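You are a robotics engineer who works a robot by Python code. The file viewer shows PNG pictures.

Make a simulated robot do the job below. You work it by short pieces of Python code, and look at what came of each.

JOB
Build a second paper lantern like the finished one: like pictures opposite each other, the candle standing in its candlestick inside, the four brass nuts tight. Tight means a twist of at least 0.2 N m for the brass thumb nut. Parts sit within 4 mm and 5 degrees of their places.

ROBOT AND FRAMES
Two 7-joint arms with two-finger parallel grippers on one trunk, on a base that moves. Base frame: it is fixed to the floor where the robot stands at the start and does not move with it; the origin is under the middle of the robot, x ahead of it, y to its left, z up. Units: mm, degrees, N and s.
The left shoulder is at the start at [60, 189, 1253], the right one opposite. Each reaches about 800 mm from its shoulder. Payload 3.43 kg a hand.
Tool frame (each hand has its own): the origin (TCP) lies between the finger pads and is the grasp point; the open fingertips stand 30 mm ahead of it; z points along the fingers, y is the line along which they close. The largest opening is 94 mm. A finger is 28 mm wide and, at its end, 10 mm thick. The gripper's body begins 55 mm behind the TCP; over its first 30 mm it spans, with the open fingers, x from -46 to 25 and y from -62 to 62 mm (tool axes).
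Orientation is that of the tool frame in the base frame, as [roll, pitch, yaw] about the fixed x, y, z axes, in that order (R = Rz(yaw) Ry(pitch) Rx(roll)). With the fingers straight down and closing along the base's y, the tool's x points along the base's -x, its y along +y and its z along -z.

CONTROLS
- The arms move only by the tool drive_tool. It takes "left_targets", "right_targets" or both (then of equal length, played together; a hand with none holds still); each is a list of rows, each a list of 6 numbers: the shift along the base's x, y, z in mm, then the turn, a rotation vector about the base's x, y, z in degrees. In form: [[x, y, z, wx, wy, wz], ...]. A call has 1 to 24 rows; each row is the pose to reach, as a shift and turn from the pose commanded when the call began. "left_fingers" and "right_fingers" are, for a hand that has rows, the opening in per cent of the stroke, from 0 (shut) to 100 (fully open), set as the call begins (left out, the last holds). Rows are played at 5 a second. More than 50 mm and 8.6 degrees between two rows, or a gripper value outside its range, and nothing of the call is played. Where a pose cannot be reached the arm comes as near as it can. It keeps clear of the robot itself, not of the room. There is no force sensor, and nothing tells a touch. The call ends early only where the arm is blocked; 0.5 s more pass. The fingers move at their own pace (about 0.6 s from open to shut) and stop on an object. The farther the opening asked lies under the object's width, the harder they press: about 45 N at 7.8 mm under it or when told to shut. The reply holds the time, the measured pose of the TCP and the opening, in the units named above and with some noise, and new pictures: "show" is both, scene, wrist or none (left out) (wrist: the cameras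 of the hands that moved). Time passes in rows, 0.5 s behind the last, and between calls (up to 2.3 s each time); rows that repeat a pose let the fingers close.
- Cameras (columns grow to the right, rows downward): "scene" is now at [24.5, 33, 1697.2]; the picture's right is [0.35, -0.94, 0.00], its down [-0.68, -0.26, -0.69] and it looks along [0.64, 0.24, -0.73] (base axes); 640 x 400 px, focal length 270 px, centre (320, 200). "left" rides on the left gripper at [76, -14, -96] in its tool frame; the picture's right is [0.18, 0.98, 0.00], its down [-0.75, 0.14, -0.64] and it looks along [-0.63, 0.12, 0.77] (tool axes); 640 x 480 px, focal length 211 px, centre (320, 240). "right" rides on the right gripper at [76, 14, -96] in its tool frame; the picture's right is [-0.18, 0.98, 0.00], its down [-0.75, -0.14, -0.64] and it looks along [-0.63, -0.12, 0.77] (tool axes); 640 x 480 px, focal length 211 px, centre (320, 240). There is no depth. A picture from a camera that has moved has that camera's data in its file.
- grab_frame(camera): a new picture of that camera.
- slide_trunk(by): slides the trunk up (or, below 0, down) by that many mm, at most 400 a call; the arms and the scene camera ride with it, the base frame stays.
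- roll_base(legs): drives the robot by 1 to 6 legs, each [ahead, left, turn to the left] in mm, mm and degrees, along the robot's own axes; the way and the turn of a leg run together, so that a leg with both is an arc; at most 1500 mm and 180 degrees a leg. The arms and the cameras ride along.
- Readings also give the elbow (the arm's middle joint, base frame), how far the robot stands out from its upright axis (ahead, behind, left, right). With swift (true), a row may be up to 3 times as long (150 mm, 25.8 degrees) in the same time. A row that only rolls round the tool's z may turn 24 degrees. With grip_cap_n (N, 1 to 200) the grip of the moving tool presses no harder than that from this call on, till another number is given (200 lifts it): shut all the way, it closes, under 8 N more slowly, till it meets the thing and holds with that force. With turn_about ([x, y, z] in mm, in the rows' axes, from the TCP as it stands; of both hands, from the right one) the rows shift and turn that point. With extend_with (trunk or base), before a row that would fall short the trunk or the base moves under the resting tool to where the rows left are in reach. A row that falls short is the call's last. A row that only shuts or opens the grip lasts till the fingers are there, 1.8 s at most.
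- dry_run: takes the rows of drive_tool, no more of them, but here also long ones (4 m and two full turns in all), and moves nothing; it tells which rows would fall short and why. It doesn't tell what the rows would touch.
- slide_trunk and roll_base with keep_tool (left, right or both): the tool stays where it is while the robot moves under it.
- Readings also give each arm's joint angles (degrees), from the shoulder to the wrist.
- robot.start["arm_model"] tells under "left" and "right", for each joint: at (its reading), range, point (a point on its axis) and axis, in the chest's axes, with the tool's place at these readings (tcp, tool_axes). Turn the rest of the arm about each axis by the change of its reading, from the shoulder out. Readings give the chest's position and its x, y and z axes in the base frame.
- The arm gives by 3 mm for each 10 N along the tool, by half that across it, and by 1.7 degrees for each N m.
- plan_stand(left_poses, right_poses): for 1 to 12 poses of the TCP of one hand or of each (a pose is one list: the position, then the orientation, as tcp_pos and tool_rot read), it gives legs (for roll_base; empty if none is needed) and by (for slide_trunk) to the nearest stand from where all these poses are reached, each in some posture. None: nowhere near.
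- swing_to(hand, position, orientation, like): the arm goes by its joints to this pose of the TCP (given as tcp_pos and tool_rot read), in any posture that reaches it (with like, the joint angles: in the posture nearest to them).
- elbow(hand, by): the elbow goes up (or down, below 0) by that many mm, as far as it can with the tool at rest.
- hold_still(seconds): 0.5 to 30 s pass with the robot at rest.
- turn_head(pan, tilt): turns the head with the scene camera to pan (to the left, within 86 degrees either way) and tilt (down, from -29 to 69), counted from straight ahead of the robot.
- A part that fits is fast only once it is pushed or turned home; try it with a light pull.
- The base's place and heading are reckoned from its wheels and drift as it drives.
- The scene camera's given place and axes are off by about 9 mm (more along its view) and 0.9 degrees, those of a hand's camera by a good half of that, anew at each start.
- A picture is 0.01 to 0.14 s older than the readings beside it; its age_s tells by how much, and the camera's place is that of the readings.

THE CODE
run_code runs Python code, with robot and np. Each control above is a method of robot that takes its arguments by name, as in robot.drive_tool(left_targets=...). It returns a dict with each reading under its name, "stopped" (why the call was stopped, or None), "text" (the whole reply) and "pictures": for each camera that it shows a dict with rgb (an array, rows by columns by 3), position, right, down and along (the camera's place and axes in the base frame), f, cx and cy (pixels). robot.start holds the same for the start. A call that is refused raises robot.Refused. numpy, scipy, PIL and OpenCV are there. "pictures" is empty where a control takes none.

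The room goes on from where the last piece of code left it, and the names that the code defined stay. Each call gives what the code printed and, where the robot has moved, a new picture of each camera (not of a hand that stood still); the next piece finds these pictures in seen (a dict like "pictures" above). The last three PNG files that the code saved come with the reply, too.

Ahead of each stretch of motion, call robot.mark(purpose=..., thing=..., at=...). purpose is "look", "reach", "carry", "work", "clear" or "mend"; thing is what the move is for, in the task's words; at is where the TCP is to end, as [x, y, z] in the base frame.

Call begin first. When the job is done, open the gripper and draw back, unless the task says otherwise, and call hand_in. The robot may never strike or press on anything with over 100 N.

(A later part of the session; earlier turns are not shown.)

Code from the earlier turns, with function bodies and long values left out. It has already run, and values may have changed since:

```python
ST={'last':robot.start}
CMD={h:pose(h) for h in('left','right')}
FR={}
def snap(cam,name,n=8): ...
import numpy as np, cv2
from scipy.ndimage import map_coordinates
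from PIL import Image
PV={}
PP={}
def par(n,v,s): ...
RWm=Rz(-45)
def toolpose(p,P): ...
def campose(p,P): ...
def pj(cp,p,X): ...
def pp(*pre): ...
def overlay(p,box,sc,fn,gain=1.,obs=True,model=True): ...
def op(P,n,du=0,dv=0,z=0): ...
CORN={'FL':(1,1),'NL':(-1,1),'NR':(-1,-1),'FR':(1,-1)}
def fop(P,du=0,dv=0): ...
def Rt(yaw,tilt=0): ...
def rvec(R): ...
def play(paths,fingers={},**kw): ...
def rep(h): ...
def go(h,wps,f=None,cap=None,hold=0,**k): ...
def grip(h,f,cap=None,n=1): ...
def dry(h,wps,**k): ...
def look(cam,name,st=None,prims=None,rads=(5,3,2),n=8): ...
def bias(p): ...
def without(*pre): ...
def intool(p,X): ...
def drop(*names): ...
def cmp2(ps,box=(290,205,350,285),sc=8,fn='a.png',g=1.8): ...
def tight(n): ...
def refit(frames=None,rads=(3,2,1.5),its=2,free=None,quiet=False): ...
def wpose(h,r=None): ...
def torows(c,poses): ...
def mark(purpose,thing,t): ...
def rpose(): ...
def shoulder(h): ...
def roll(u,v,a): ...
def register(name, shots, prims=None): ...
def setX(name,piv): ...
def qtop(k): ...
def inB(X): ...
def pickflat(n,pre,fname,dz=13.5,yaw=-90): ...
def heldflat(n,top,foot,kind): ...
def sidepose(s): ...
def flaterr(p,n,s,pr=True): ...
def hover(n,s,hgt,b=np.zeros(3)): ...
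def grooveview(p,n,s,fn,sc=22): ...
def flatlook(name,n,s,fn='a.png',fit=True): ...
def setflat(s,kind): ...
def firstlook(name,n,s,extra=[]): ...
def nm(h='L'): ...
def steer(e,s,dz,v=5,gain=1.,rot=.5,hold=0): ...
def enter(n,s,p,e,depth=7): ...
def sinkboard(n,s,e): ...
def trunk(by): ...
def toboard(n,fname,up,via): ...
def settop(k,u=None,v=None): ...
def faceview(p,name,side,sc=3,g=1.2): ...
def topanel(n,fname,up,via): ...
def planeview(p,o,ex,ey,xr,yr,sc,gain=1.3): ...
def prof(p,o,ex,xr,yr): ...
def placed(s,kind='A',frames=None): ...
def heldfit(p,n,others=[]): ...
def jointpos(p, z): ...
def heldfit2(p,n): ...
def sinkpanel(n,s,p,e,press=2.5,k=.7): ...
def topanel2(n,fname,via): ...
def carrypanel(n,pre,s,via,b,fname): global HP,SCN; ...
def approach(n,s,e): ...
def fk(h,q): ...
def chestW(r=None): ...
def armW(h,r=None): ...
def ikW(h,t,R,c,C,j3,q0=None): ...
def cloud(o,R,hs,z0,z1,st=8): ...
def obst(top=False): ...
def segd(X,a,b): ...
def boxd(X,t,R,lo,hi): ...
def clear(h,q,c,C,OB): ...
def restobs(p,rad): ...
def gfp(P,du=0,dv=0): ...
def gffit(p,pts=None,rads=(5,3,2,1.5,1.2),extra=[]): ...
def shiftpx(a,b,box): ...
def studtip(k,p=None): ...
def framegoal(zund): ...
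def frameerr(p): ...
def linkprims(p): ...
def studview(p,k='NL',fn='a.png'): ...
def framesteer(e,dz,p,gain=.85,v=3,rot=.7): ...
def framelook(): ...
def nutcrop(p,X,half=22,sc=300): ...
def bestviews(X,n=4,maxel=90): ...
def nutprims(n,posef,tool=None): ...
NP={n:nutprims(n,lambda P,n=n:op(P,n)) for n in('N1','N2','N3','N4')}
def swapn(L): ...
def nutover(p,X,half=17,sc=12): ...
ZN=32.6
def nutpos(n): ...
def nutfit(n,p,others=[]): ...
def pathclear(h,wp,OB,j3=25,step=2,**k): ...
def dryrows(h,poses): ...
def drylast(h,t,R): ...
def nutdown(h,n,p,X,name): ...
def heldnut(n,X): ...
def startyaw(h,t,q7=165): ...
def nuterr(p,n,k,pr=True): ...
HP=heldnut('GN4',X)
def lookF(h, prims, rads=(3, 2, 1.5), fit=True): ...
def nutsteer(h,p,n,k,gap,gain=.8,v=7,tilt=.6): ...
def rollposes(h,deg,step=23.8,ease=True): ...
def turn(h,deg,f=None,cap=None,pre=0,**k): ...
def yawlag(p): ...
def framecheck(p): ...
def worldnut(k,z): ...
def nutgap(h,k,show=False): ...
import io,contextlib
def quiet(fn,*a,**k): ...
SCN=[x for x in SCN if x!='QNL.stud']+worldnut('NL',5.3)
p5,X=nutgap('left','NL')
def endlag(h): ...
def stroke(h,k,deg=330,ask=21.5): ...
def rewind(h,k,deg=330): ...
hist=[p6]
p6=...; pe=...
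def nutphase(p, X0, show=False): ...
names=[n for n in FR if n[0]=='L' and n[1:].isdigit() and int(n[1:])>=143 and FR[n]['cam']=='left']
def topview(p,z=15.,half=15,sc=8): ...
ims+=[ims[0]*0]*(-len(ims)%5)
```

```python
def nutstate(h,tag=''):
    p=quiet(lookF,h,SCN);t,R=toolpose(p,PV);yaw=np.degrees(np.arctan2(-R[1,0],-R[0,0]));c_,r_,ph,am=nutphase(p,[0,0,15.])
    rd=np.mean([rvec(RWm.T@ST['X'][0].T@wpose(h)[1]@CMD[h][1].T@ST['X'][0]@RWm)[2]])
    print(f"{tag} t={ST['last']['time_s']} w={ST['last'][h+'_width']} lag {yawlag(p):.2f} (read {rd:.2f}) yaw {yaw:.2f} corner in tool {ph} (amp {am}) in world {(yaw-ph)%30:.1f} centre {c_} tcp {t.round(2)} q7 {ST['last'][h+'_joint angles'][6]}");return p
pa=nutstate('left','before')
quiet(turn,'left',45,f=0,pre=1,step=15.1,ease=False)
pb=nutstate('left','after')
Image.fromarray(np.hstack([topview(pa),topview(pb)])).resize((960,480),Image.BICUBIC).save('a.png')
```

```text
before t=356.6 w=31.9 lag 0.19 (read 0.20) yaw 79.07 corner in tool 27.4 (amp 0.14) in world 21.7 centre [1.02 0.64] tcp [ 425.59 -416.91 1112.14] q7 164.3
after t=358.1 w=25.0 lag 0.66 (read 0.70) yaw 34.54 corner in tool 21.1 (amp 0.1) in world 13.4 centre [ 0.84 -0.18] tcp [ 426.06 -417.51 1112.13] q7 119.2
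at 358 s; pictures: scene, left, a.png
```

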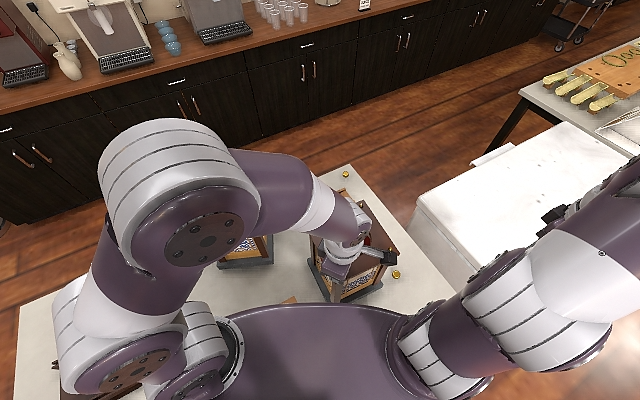

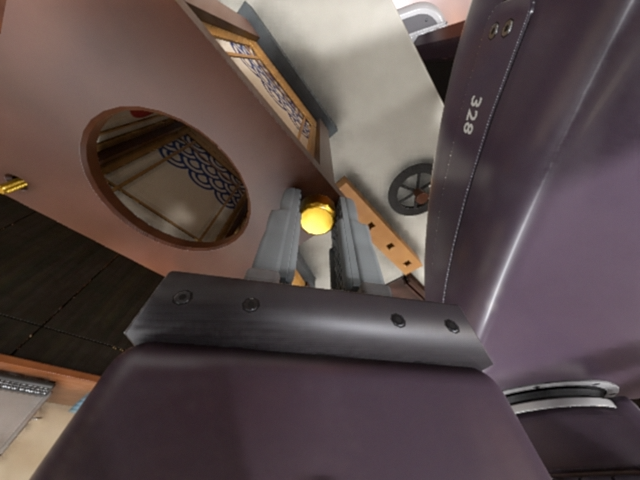

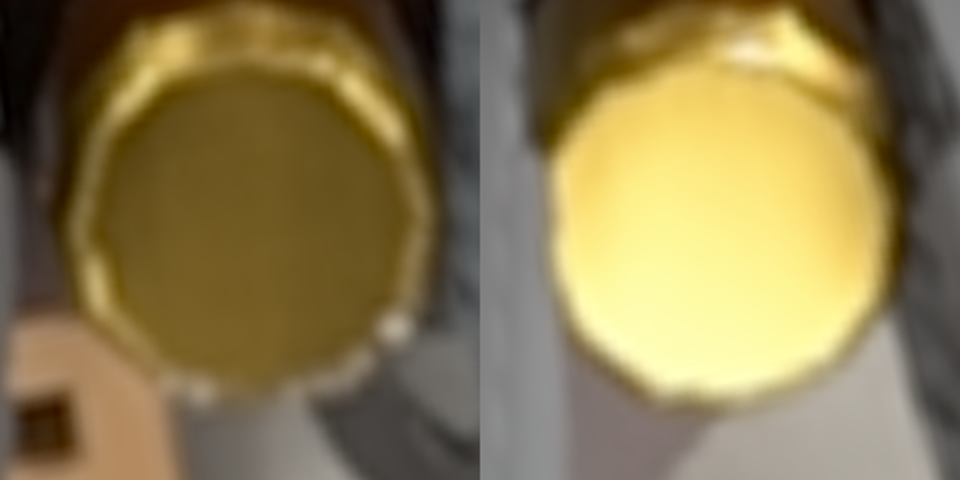

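```python
quiet(turn,'left',40,step=13.4,ease=False)
pc=nutstate('left','after')
Image.fromarray(np.hstack([topview(pb),topview(pc)])).resize((960,480),Image.BICUBIC).save('a.png')
pr=look('right',nm(),prims=without('A','E','R','U'),rads=(3,2,1.5));drop(pr['name'])
sv={k:PV[k] for k in('B.u','B.v','B.a','F.u','F.v','F.a')};sp={k:PP[k] for k in sv}
for k_ in sv: PP[k_]=(PV[k_],1.5)
refit([pr,pc],rads=(2.5,1.5),free=lambda m:m in sv or m.startswith((pr['name']+'.',pc['name']+'.')),quiet=True);print({k_:round(PV[k_]-sv[k_],2) for k_ in sv});PV.update(sv);PP.update(sp)
```

```text
after t=359.2 w=24.6 lag 0.63 (read 0.60) yaw -5.50 corner in tool 14.8 (amp 0.1) in world 9.7 centre [ 0.92 -0.09] tcp [ 426.68 -417.29 1112.17] q7 79.3
L163 {'L163': (932, 0.22)} [np.float64(0.67), np.float64(-0.92), np.float64(1.39), np.float64(0.01), np.float64(0.04), np.float64(0.01)]
{'B.u': np.float64(0.09), 'B.v': np.float64(-0.05), 'B.a': np.float64(-0.11), 'F.u': np.float64(-0.59), 'F.v': np.float64(-1.21), 'F.a': np.float64(-0.92)}
at 359 s; pictures: scene, left, a.png
```

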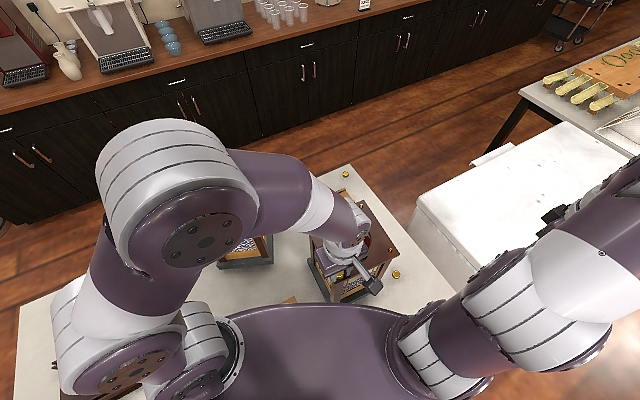

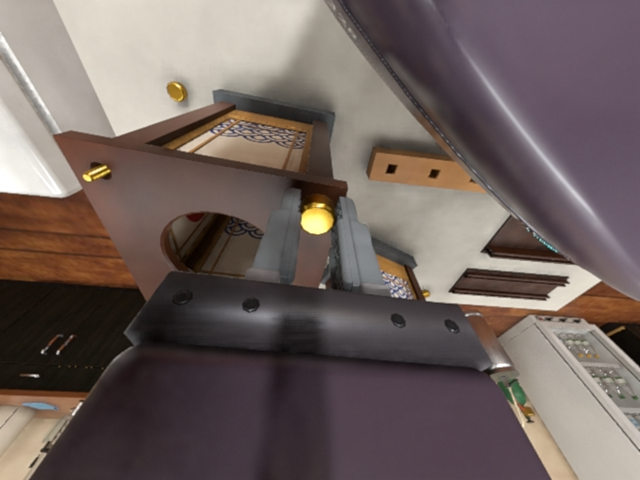

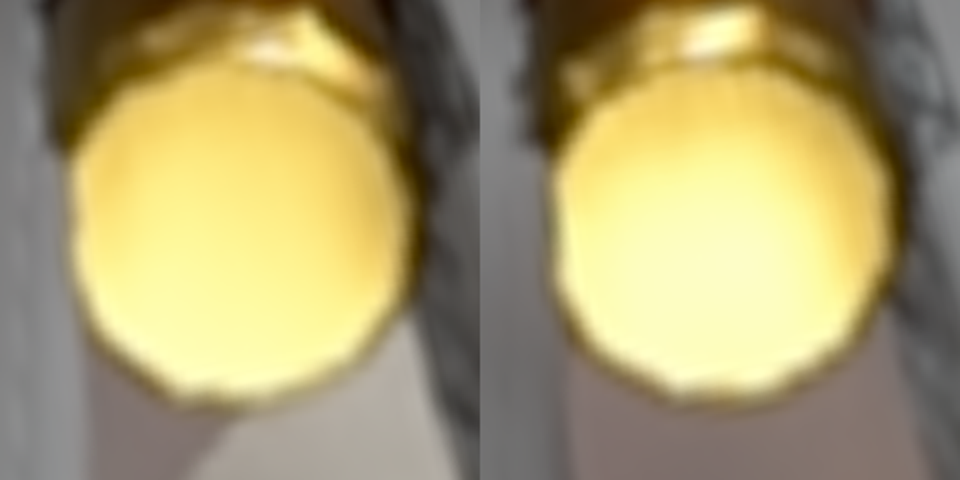

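```python
c,R=CMD['left'];mark('clear','brass thumb nut',c+[0,0,45])
quiet(grip,'left',40,n=2)
pd=nutstate('left','open')
def relyaw(a,b,excl=('F.','W','Q','Z','G')):
    out=[]
    for p in(a,b):
        sv=p['prims'];p['skip']=excl
        for i in range(3,6): PP[f"{p['name']}.n{i}"]=(0,.3)
        refit([p],rads=(2,1.5,1.2),free=lambda m:m.startswith(p['name']+'.'),quiet=True);out.append(toolpose(p,PV))
    print('turn',rvec(out[1][1]@out[0][1].T).round(3),'shift',(out[1][0]-out[0][0]).round(2))
relyaw(pc,pd)
print(pc['read']['left_joint angles'],pd['read']['left_joint angles'])
Image.fromarray(np.hstack([topview(pc),topview(pd)])).resize((960,480),Image.BICUBIC).save('a.png');_=overlay(pd,(240,130,400,270),7,'b.png',1.6,model=False)
```

```text
open t=359.8 w=40.3 lag 0.10 (read 0.10) yaw -6.03 corner in tool 12.4 (amp 0.15) in world 11.6 centre [ 1.08 -0.88] tcp [ 425.82 -417.2  1111.94] q7 78.9
turn [ 0.03  -0.07  -0.512] shift [-0.26 -0.05 -0.12]
[-55.1, 3.9, 26.5, 118.1, 0.1, 31.1, 79.3] [-55.1, 4.0, 26.5, 118.0, 0.0, 31.2, 78.9]
at 360 s; pictures: scene, left, a.png, b.png
```

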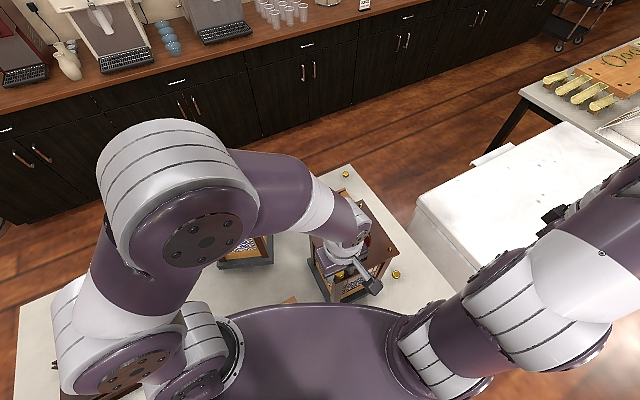

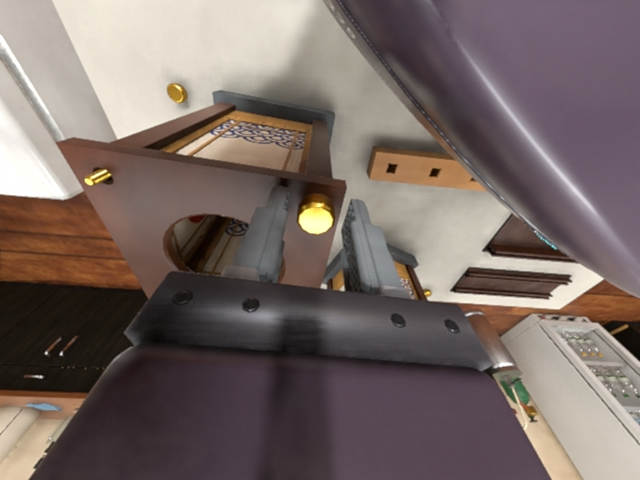

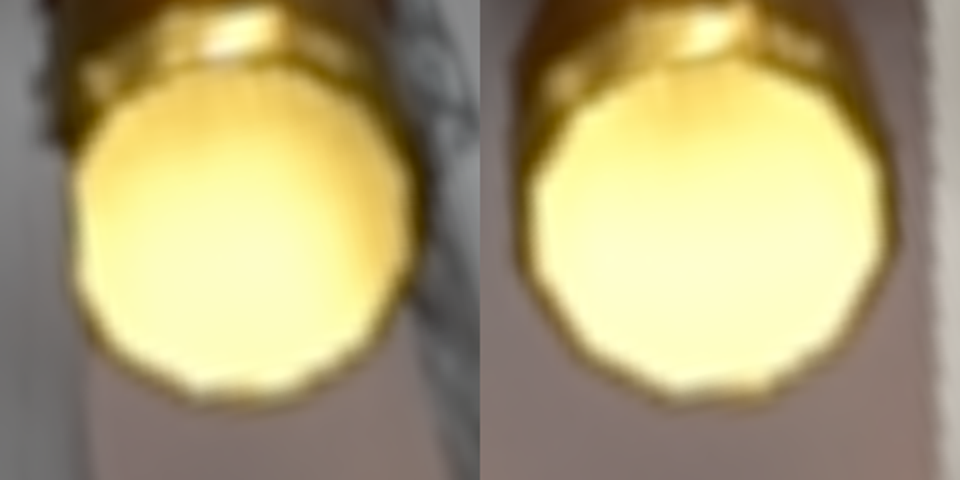

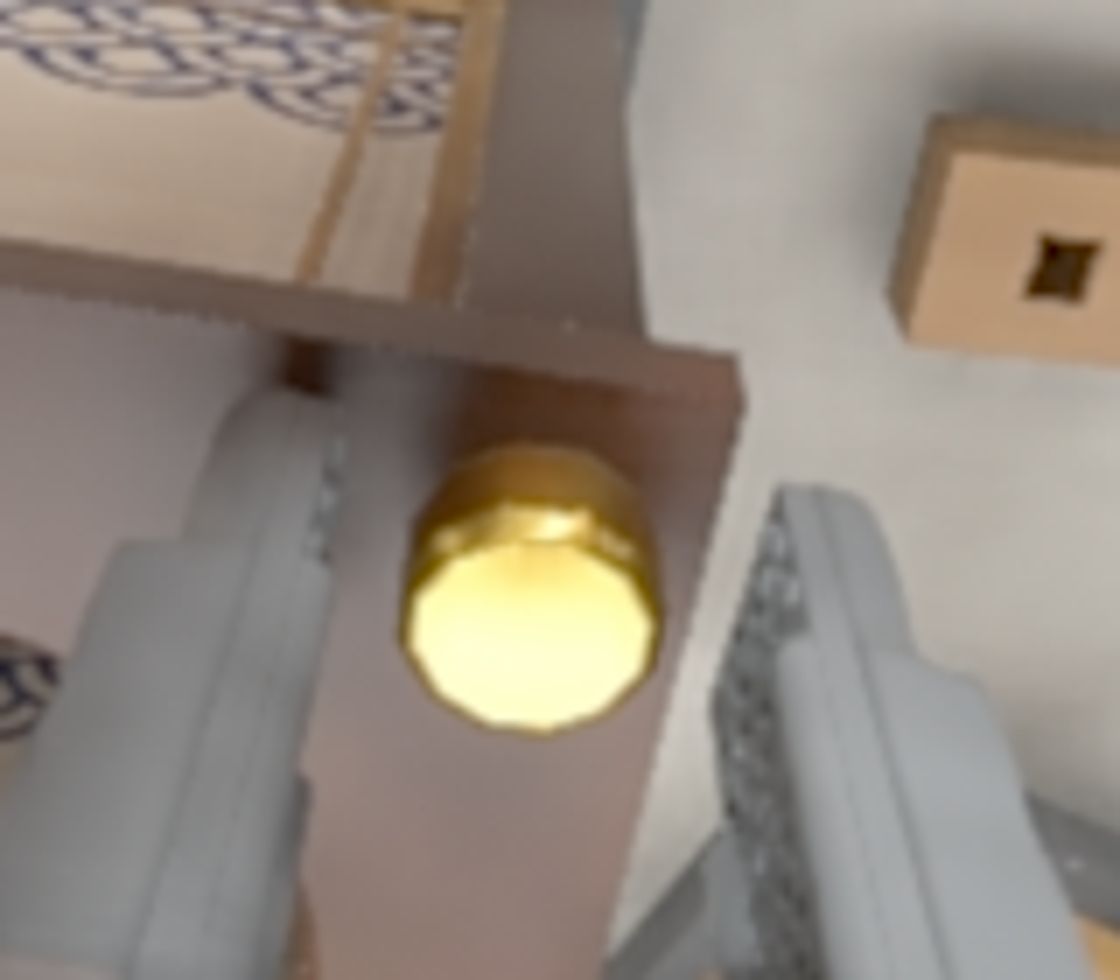

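```python
par('WNL.z',.5,1)
for q in('F.u','F.v'): PP[q]=(PV[q],1.)
PP['F.a']=(PV['F.a'],.6);pd['skip']=();refit([pd],rads=(3,2,1.5),free=lambda m:m in('F.u','F.v','F.a') or m.startswith(pd['name']+'.'),quiet=True);pp('F.u','F.v','F.a')
OB=obst(True)
c,R=CMD['left'];bl=np.array([.5,4.3,.3]);tg=nutpos('N3')+[0,0,ZN];Rg=Rt(15)
wp=[(c+[0,0,55],R,35),((630,-235,1168),Rt(0)),((775,-50,1150),Rt(8)),(tg+[-5,0,170]-bl,Rg),(tg+[0,0,42]-bl,Rg,28)]
r=dry('left',wp+[(tg-bl,Rg)],blend=35);o=pathclear('left',wp+[(tg-bl,Rg)],{'model':OB['model']},blend=35)
if r['text'].startswith('every') and min(o.values())>18:
    mark('reach','brass thumb nut',tg);go('left',wp,blend=35)
    L53=look('left','L53');X=nutfit('N3',L53)
    _=overlay(L53,(0,0,640,330),2,'a.png',1.5)
```

```text
F.u=489.65(0.16)  F.v=-493.51(0.18)  F.a=-4.54(0.06)
every row is in reach
{'model.fore': 80, 'model.upper': 92, 'model.wrist': 91, 'model.body': 66, 'model.cam': 47, 'model.finger': 37} [39. 70. 25. 55.  0. 29.  6.]
t=365.3 left W [858.6 -49.1 873.6] -cmd [-0.4  4.1 -2.1] [-0.24 -0.27 -0.13] w 40.3 q [39.3, 66.6, 16.2, 69.9, 0.4, 27.0, 5.0] chest z 1255.4
L53 {'L53': (532, 0.34)} [np.float64(-1.04), np.float64(1.27), np.float64(0.68), np.float64(0.14), np.float64(0.03), np.float64(0.2)]
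N3.u=859.10(0.15)  N3.v=-48.28(0.16)
nut foot in tool [-0.9  -1.13 73.2 ] bias [-1.34  5.87 -1.1 ] [-0.06 -0.25  0.04]
at 365 s; pictures: scene, left, a.png
```

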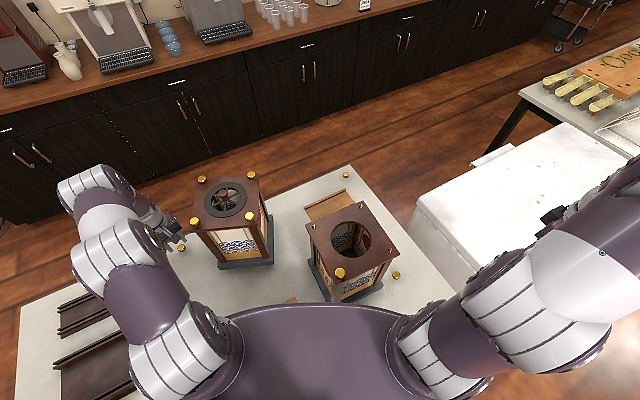

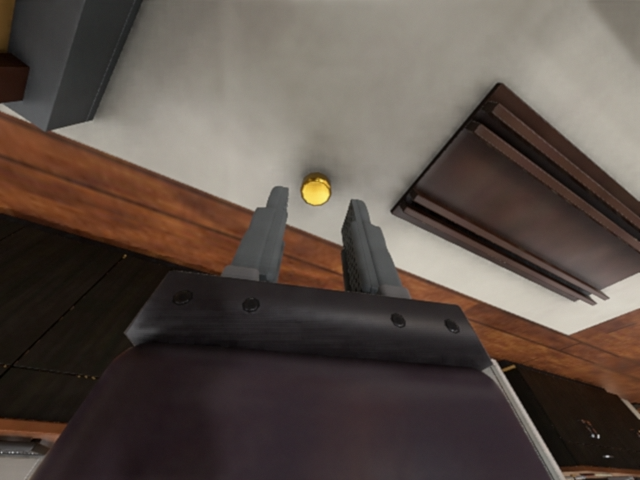

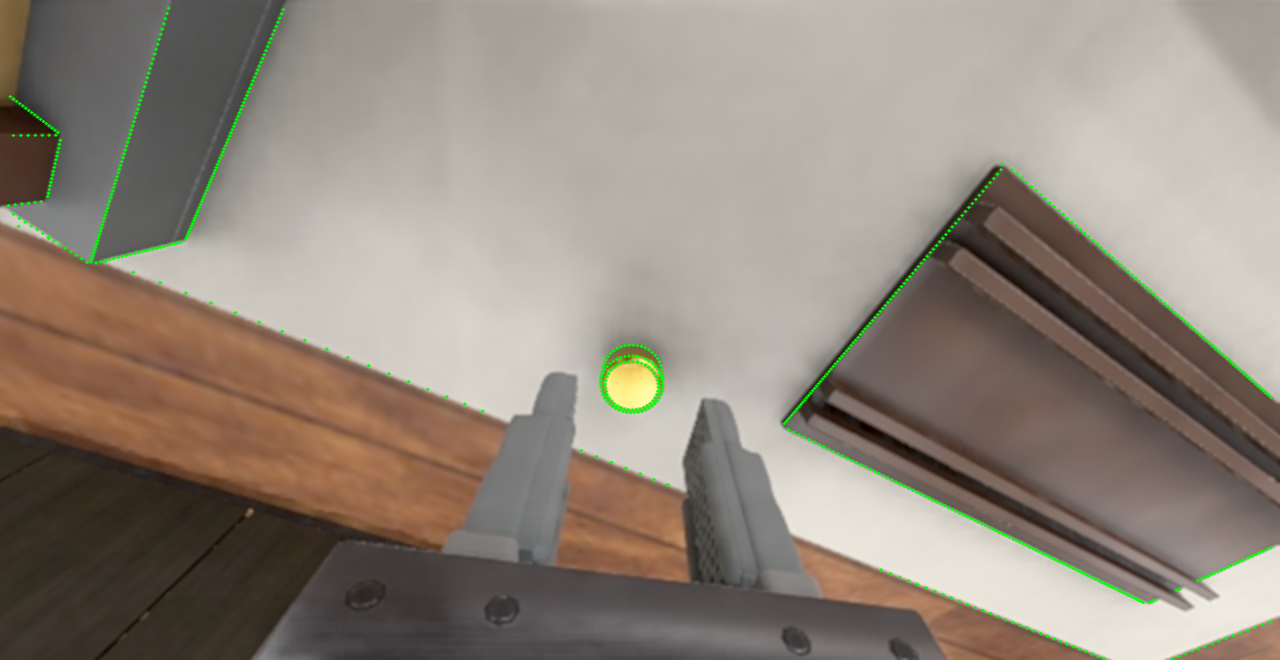

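```python
ZN=33.2
L54,X=nutdown('left','N3',L53,X,'L54');print(nutphase(L54,[0,0,X[2]-16.2]))
_=overlay(L54,(250,150,390,270),8,'a.png',1.5)
```

```text
t=366.5 left W [860.1 -49.4 835.7] -cmd [-0.3  4.7  0. ] [-0.57 -0.08 -0.03] w 34.3 q [39.2, 74.1, 15.3, 63.7, 0.9, 27.1, 4.7] chest z 1255.4
L54 {'L54': (341, 0.25)} [np.float64(-0.39), np.float64(0.63), np.float64(0.9), np.float64(-0.0), np.float64(-0.01), np.float64(-0.02)]
N3.u=858.91(0.11)  N3.v=-48.51(0.11)
nut foot in tool [ 0.21  0.64 35.05] bias [-1.11  5.34  0.75] [-0.47 -0.06 -0.1 ]
(array([0.67, 0.35]), np.float64(10.55), np.float64(26.1), np.float64(0.06))
at 367 s; pictures: scene, left, a.png
```

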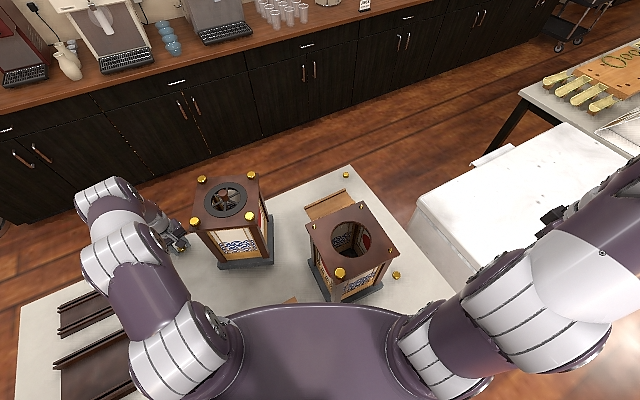

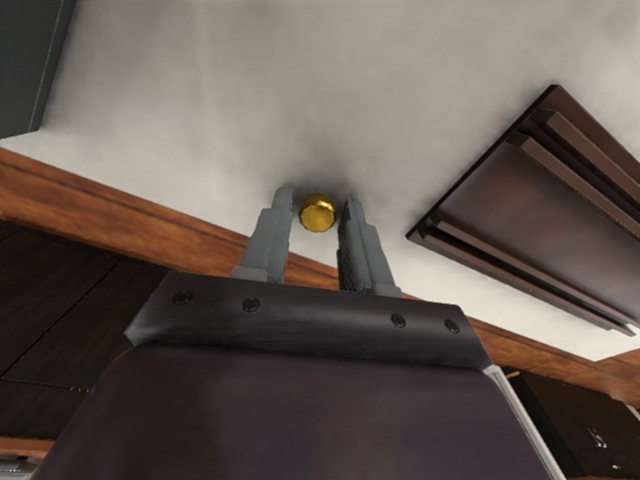

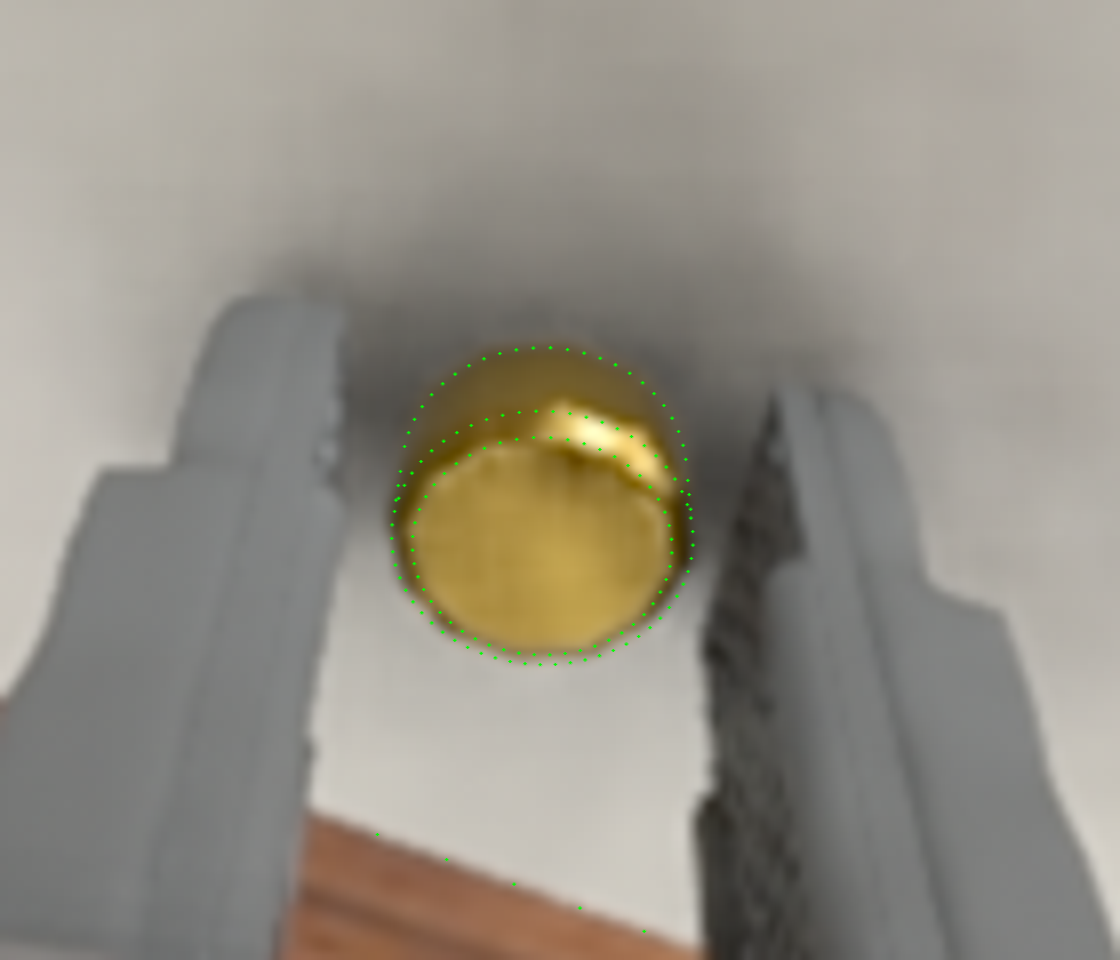

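```python
def carrynut(h,n,k,X,via,bl,gap=22,q7=165):
    global HP,SCN
    g='G'+n;HP=heldnut(g,X);SCN=without(n+'.');c,R=CMD[h];s=studtip(k);y0=startyaw(h,s,q7);tp=s+[0,0,gap+X[2]]-bl;print(y0,tp)
    wp=[(c+[0,0,25],R,14)]+via+[(tp+[0,0,22],Rt(y0-15)),(tp,Rt(y0),14)]
    r=dry(h,wp,blend=35,w=8.4);o=pathclear(h,wp,OB,blend=35);assert r['text'].startswith('every') and min(o.values())>14
    grip(h,0,n=2);G=lookF(h,SCN+HP,rads=(2,1.5));refit([G],rads=(2,1.5),free=lambda m:m in(g+'.x',g+'.y'),quiet=True);pp(g);print(nutphase(G,[0,0,X[2]-16.2]))
    mark('carry','brass thumb nut',s+[0,0,X[2]-3]);go(h,wp,blend=35,w=8.4)
    p=lookF(h,SCN+HP,rads=(4,3,2));studfit(p,k);print(bias(p),nutphase(p,[0,0,X[2]-16.2]));nuterr(p,g,k)
    cmp2([G,p],(290,165,345,245),7.5,'a.png',1.5);_=overlay(p,(100,0,540,300),2.9,'b.png',1.5);return p
def studfit(p,k):
    for q in('F.u','F.v'): PP[q]=(PV[q],.7)
    PP['F.a']=(PV['F.a'],.4)
    for kk in CORN:
        for q in('.tu','.tv'): PP['Q'+kk+q]=(PV['Q'+kk+q],.15)
    refit([p],rads=(2.5,2,1.5),free=lambda m:m in('F.u','F.v','F.a') or m.startswith((p['name']+'.',)) or (m[0]=='Q' and m[-2]=='t'),quiet=True)
    o,R=fop(PV,CORN[k][0]*70,CORN[k][1]*70);print('stud - hole',((studtip(k)-o)@R)[:2].round(2),'frame',round(PV['F.u'],2),round(PV['F.v'],2),round(PV['F.a'],2))
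c,R=CMD['left']
p=carrynut('left','N3','FL',X,[(c+[-5,0,170],R),((775,-50,1160),Rt(30)),((645,-240,1180),Rt(60))],np.array([-.8,4.2,.3]))
```

```text
103.90862213293326 [ 565.57063482 -433.27742115 1144.71486098]
every row is in reach
{'own.fore': 207, 'own.upper': 327, 'own.wrist': 107, 'own.body': 100, 'own.cam': 126, 'own.finger': 15, 'model.fore': 84, 'model.upper': 102, 'model.wrist': 91, 'model.body': 68, 'model.cam': 47, 'model.finger': 47} [-32.   9.  25. 104.   0.  42. 165.]
t=367.3 left W [859.9 -49.2 835.7] -cmd [-0.5  5.   0. ] [-0.48 -0.06 -0.13] w 25.1 q [39.3, 74.1, 15.2, 63.7, 0.8, 27.2, 4.7] chest z 1255.4
L165 {'L165': (329, 0.24)} [np.float64(-0.55), np.float64(0.53), np.float64(0.84), np.float64(-0.03), np.float64(0.0), np.float64(0.0)]
GN3.x=0.20(0.14)  GN3.y=-0.02(0.09)  GN3.z=35.05(0.00)
(array([0.05, 0.28]), np.float64(10.63), np.float64(21.5), np.float64(0.09))
t=372.7 left W [ 564.5 -430.6 1143.8] -cmd [-1.1  2.7 -0.9] [ 0.36 -0.22 -0.24] w 25.1 q [-32.0, 12.1, 18.1, 108.9, -0.4, 41.0, 165.8] chest z 1256.8
L166 {'L166': (1190, 0.28)} [np.float64(0.31), np.float64(-0.16), np.float64(0.14), np.float64(-0.05), np.float64(0.16), np.float64(0.16)]
stud - hole [ 0.05 -0.14] frame 489.0 -493.23 -4.6
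(array([-0.95204546,  3.11351779, -0.6052383 ]), array([ 0.28372698, -0.12075925, -0.20903189])) (array([-0.16, -0.24]), np.float64(10.28), np.float64(29.4), np.float64(0.1))
nut foot - stud tip [ 0.35 -0.98 21.09] tool axis - stud [ 0.32 -0.69] tilt [-0.12 -0.28]
at 373 s; pictures: scene, left, a.png, b.png
```

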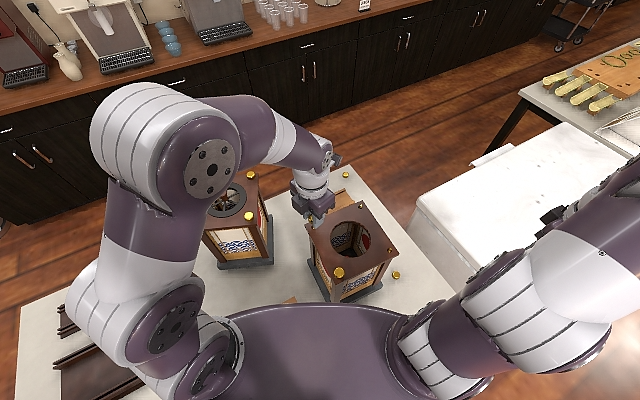

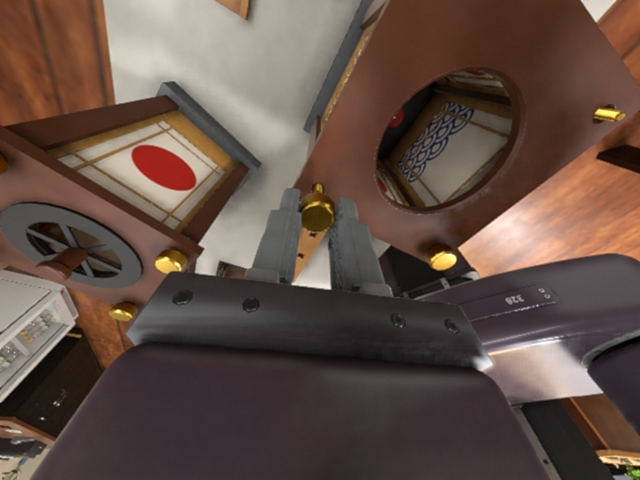

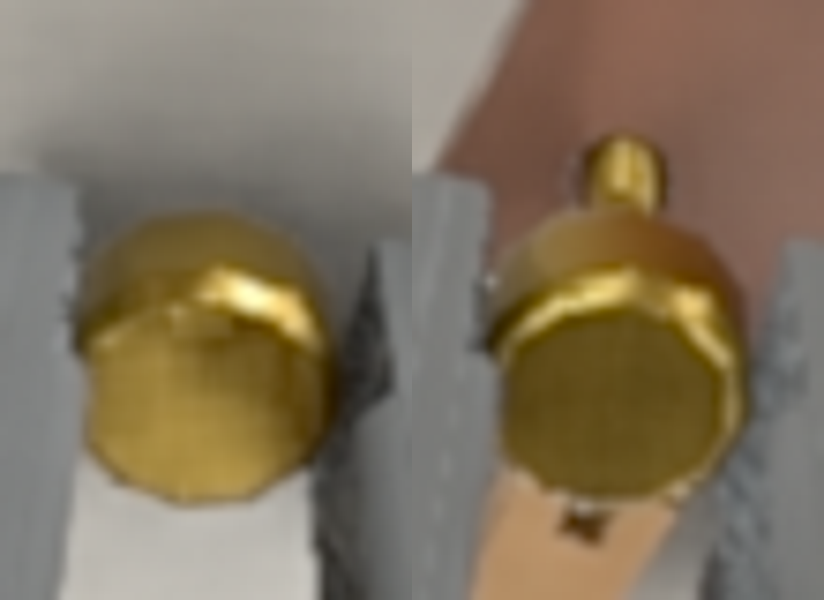

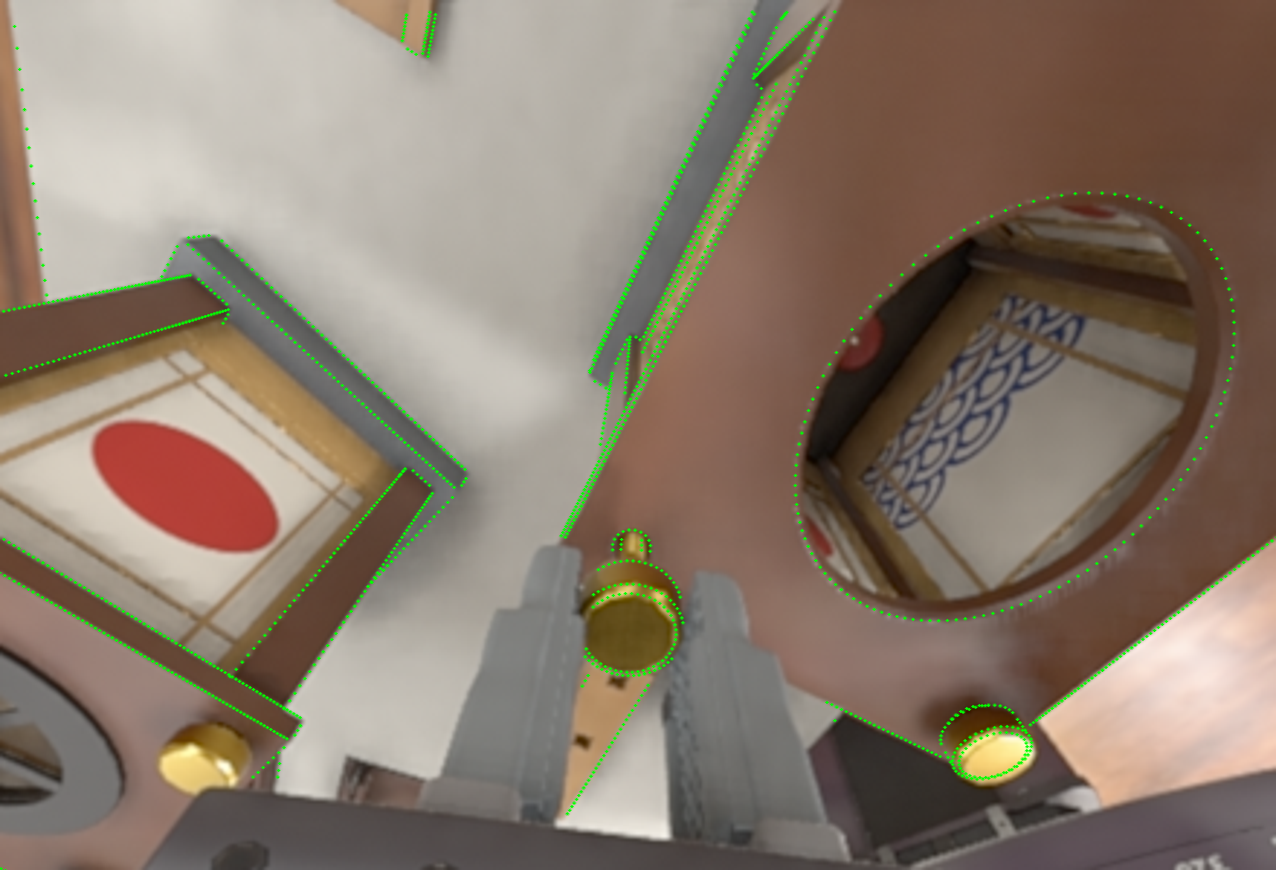

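```python
pFL=p;p['prims']=p['prims']+sum([NP['M'+k] for k in CORN],[])
for q in('du','dv'): PP['WNL.'+q]=(0,.5)
par('WNL.z',2.5,3)
s0=snap('scene','tmpS',8)
refit([p,pd],rads=(3,2,1.5),free=lambda m:m.startswith('WNL.'));pp('WNL')
oM,RM=op(PV,'M');XM=oM+RM@[-70,-70,0]+[0,0,1086.5-801.4];XW=studtip('NL')*[1,1,0]+[0,0,1086.5]
def nutover(p,X,half=26,sc=11.5,model=True):
    uv=pj(campose(p,PV),p,X)[0][0];x,y=int(uv[0]),int(uv[1]);return overlay(p,(x-half,y-half,x+half,y+half),sc,None,1.7,model=model)
Image.fromarray(np.vstack([np.hstack([nutover(p,XW,model=m),nutover(p,XM,model=m)]) for m in(False,True)])).save('a.png')
```

```text
{'L166': (1259, 0.26), 'L164': (1004, 0.32)}
WNL.du=0.06(0.13)  WNL.dv=-0.41(0.10)  WNL.z=2.07(0.17)
at 373 s; pictures: a.png
```

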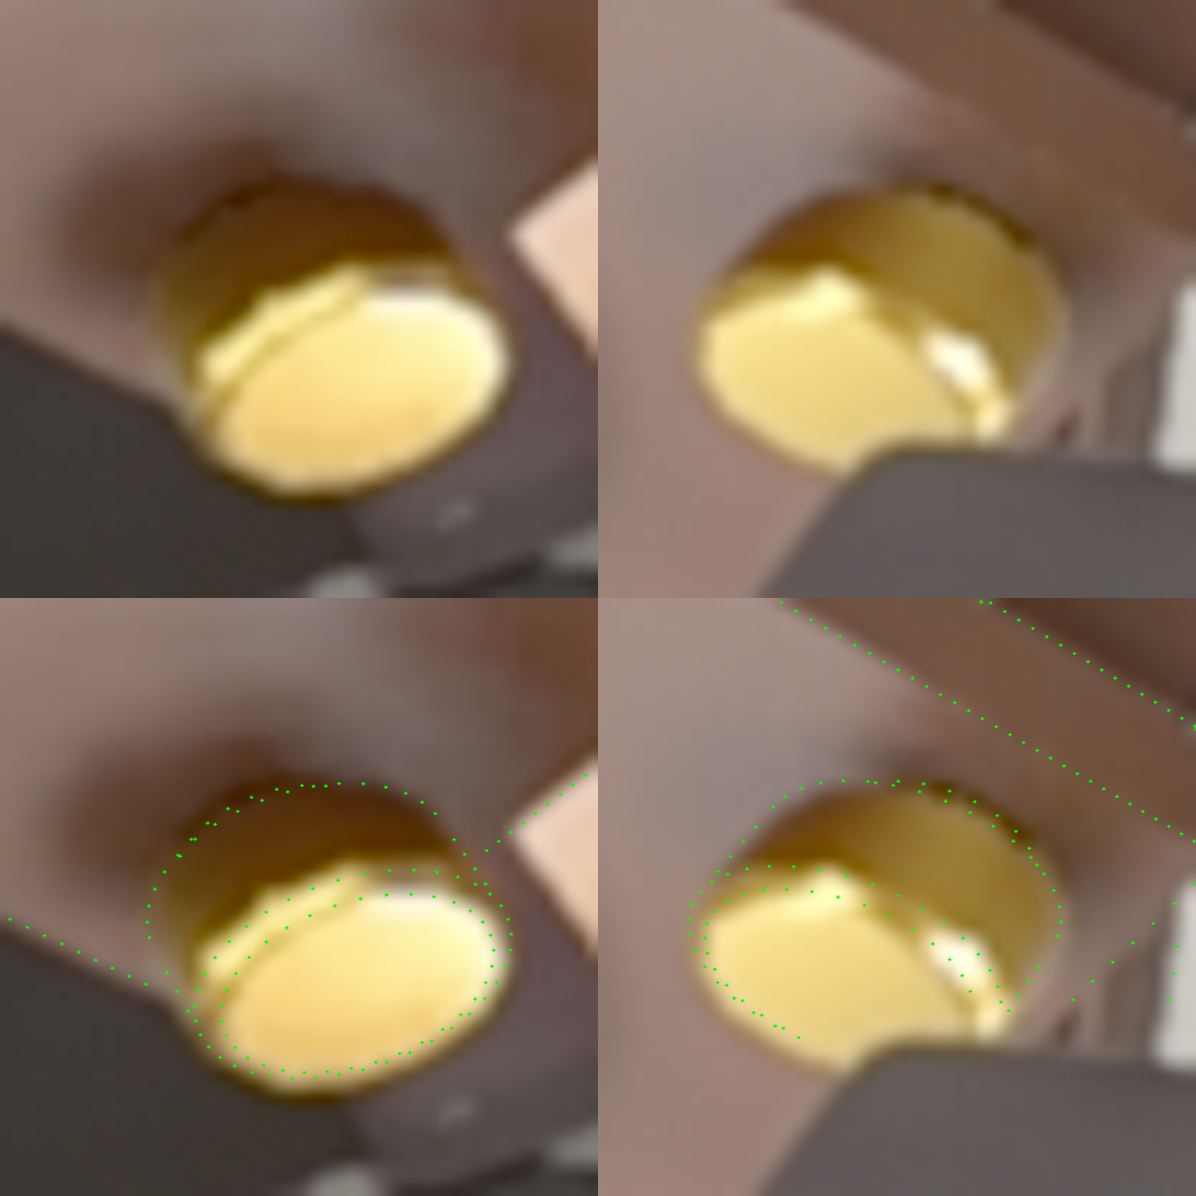

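```python
k='FL';h='left';g='GN3'
nutsteer(h,pFL,g,k,2.2)
p=lookF(h,SCN+HP);print(bias(p));f,a=nuterr(p,g,k);b0=bias(p)[0]
if np.hypot(*f[:2])<1.0:
    nutsteer(h,p,g,k,-5.6,gain=.7,v=2,tilt=0)
    p1=lookF(h,SCN+HP);print(bias(p1)[0]-b0);f,a=nuterr(p1,g,k);print(nutphase(p1,[0,0,PV[g+'.z']-16.2]))
    pr=look('right',nm(),prims=without('A','E','R','U'),rads=(3,2,1.5),n=16);drop(pr['name']);_=overlay(pr,(580,270,640,340),14,'a.png',1.7,model=False)
```

```text
t=373.9 left W [ 564.9 -428.8 1126.9] -cmd [-0.5  3.7  1.1] [ 0.05 -0.41 -0.23] w 25.1 q [-31.8, 13.1, 19.8, 109.6, -0.3, 37.1, 165.5] chest z 1256.8
L167 {'L167': (1111, 0.19)} [np.float64(-1.03), np.float64(-0.33), np.float64(0.0), np.float64(-0.04), np.float64(0.1), np.float64(0.01)]
(array([-0.55226545,  3.71056289,  0.6021913 ]), array([-0.01418892, -0.29578374, -0.21811754]))
nut foot - stud tip [0.58 0.15 3.41] tool axis - stud [0.53 0.32] tilt [-0.22  0.18]
t=375.1 left W [ 565.2 -427.8 1117.9] -cmd [0.2 4.8 1.1] [-0.07 -0.34 -0.23] w 25.1 q [-31.8, 13.9, 20.4, 109.5, -0.2, 35.7, 165.5] chest z 1256.9
L168 {'L168': (1089, 0.18)} [np.float64(-0.79), np.float64(-0.29), np.float64(0.75), np.float64(-0.05), np.float64(0.07), np.float64(0.02)]
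[0.10305107 0.03250185 1.70684661]
nut foot - stud tip [ 0.3  -0.02 -3.89] tool axis - stud [0.22 0.19] tilt [-0.24  0.28]
(array([-0.2 , -0.27]), np.float64(10.33), np.float64(27.9), np.float64(0.1))
L169 {'L169': (887, 0.15)} [np.float64(-0.21), np.float64(0.99), np.float64(-0.19), np.float64(0.02), np.float64(-0.09), np.float64(-0.04)]
at 375 s; pictures: scene, left, a.png
```

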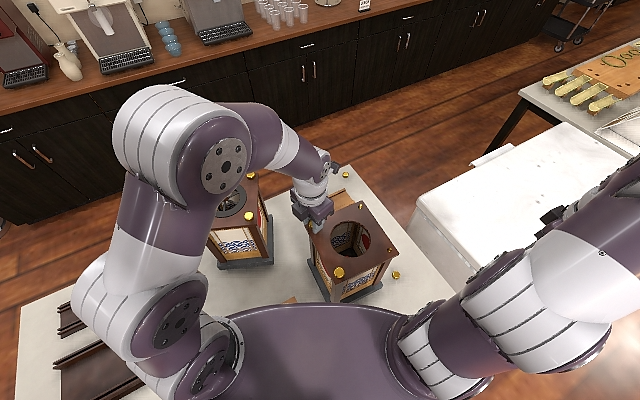

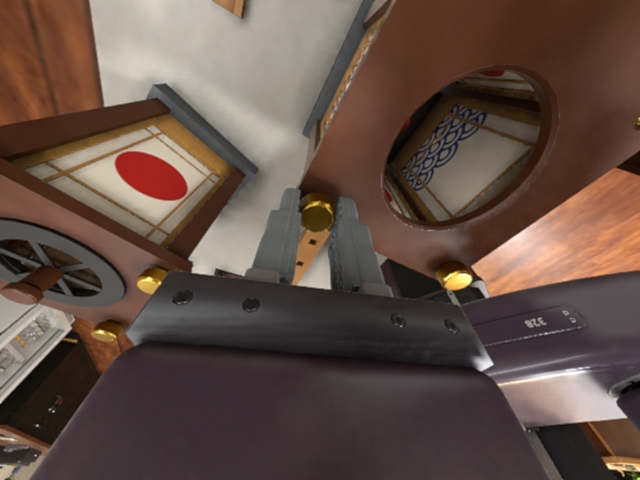

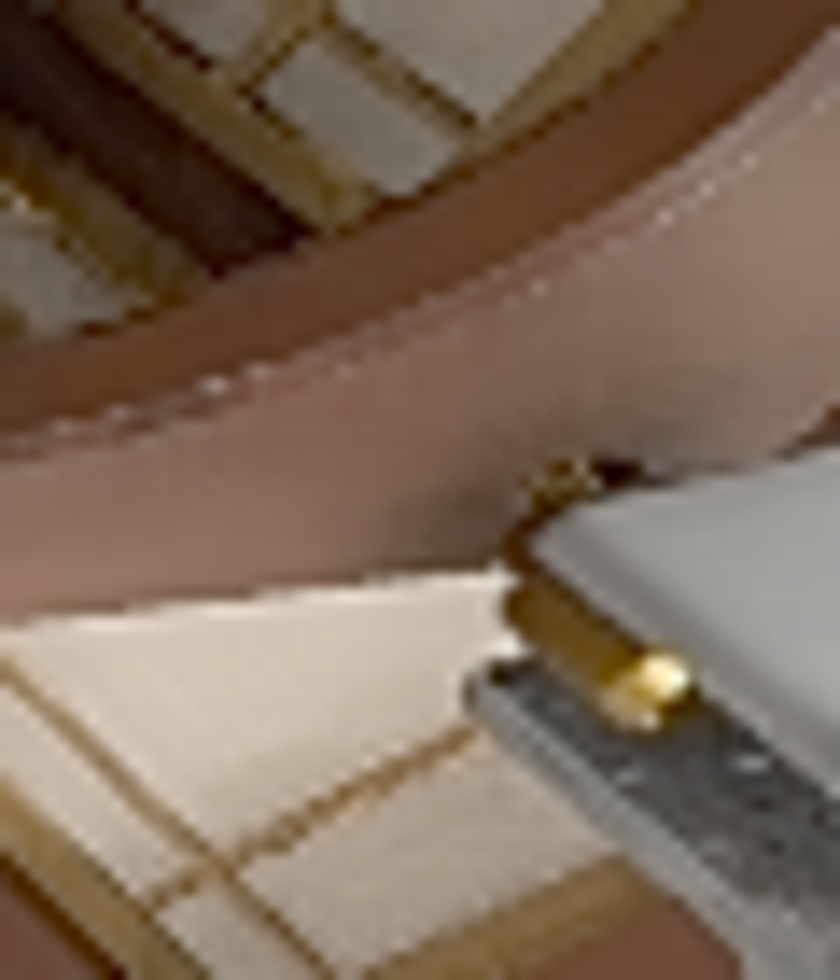

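```python
def topz(p,k,zt=15.):
    # height of the nut's top above the frame, from its picture and the place of its hole in the frame
    c_,r_,ph,am=nutphase(p,[0,0,zt]);t,R=toolpose(p,PV);cp=campose(p,PV)[0];X=t+R@np.r_[c_,zt];d=X-cp
    o,Rf=fop(PV,CORN[k][0]*70,CORN[k][1]*70);s=((o-cp)[:2]@d[:2])/(d[:2]@d[:2]);Y=cp+s*d;yaw=np.degrees(np.arctan2(-R[1,0],-R[0,0]))
    return Y[2]-o[2]-PV['F.h'],(yaw-ph)%30,intool(p,np.r_[o[:2],Y[2]])
def flook(h):
    p=quiet(lookF,h,SCN)
    for q in('F.u','F.v'): PP[q]=(PV[q],.5)
    PP['F.a']=(PV['F.a'],.3);refit([p],rads=(2.5,1.5),free=lambda m:m in('F.u','F.v','F.a') or m.startswith(p['name']+'.'),quiet=True);return p
def report(h,k,tag):
    p=flook(h);z,ph,X=topz(p,k);print(f"{tag:7s} t={ST['last']['time_s']} w={ST['last'][h+'_width']} lag {yawlag(p):5.2f} top {z:5.2f} corner {ph:4.1f} axis {X[:2]} tcp z {toolpose(p,PV)[0][2]:.1f} F {PV['F.u']:.1f} {PV['F.v']:.1f} {PV['F.a']:.2f} q7 {ST['last'][h+'_joint angles'][6]}");return p,z,X
def rewind(h,deg=330,shift=None):
    c,R=CMD[h];P=[(c,R)]
    if shift is not None: c=c+shift;P.append((c,R))
    sv=CMD[h];CMD[h]=(c,R);P+=rollposes(h,-deg);CMD[h]=sv;quiet(play,{h:P},{h:32})
SCN=[x for x in SCN if x!='QFL.stud'];LOG=[]
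mark('work','brass thumb nut',studtip(k)*[1,1,0]+[0,0,1111.8])
LOG.append(report(h,k,'start'))
quiet(turn,h,330);LOG.append(report(h,k,'end 1'))
zfree=CMD[h][0][2]+b0[2]
rewind(h,330,np.array([0,0,1111.8-zfree]));LOG.append(report(h,k,'open'))
for i in range(2,5):
    if np.hypot(*LOG[-1][2][:2])>1.6: break
    quiet(turn,h,330,f=19,pre=1);LOG.append(report(h,k,f'end {i}'))
    if yawlag(LOG[-1][0])>.48: break
    rewind(h);LOG.append(report(h,k,'open'))
pr2=look('right',nm(),prims=without('A','E','R','U'),rads=(3,2,1.5),n=16);drop(pr2['name']);cmp2([pr,pr2],(600,290,640,330),15,'a.png',1.7)
print('first nut:',[ (n_,np.round(topz(FR[n_],'NL')[0],2)) for n_ in(pd['name'],)])
```

```text
start   t=375.1 w=25.1 lag -0.19 top 21.34 corner 15.8 axis [-0.3   0.17] tcp z 1119.1 F 489.0 -492.8 -4.54 q7 165.5
end 1   t=378.5 w=25.1 lag -0.14 top 20.30 corner 13.6 axis [-0.22 -0.03] tcp z 1118.1 F 489.2 -492.9 -4.18 q7 -164.4
open    t=382.6 w=31.9 lag  0.39 top 21.00 corner 13.6 axis [-0.25  0.69] tcp z 1110.9 F 489.0 -493.0 -4.56 q7 165.7
end 2   t=387.3 w=25.1 lag -0.02 top 18.24 corner 15.6 axis [-0.95  0.31] tcp z 1110.4 F 488.9 -493.3 -4.01 q7 -164.3
open    t=391.6 w=31.9 lag -0.04 top 19.84 corner 16.5 axis [0.46 0.25] tcp z 1111.6 F 489.0 -493.0 -4.53 q7 165.5
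end 3   t=396.1 w=24.8 lag  0.04 top 17.99 corner 15.6 axis [0.24 0.37] tcp z 1110.3 F 488.1 -493.2 -4.54 q7 -164.0
open    t=400.8 w=31.8 lag  0.03 top 18.97 corner 16.8 axis [-0.66 -0.12] tcp z 1111.4 F 488.9 -493.0 -4.59 q7 165.8
end 4   t=404.6 w=25.4 lag -0.09 top 17.56 corner 15.7 axis [ 0.23 -0.78] tcp z 1110.7 F 489.7 -492.5 -4.10 q7 -164.9
open    t=408.2 w=32.1 lag  0.11 top 17.58 corner 17.5 axis [-0.2  -0.14] tcp z 1112.0 F 489.1 -492.7 -4.48 q7 165.8
L179 {'L179': (879, 0.16)} [np.float64(-0.26), np.float64(1.34), np.float64(0.3), np.float64(-0.02), np.float64(-0.07), np.float64(-0.04)]
first nut: [('L164', np.float64(18.93))]
at 408 s; pictures: scene, left, a.png
```

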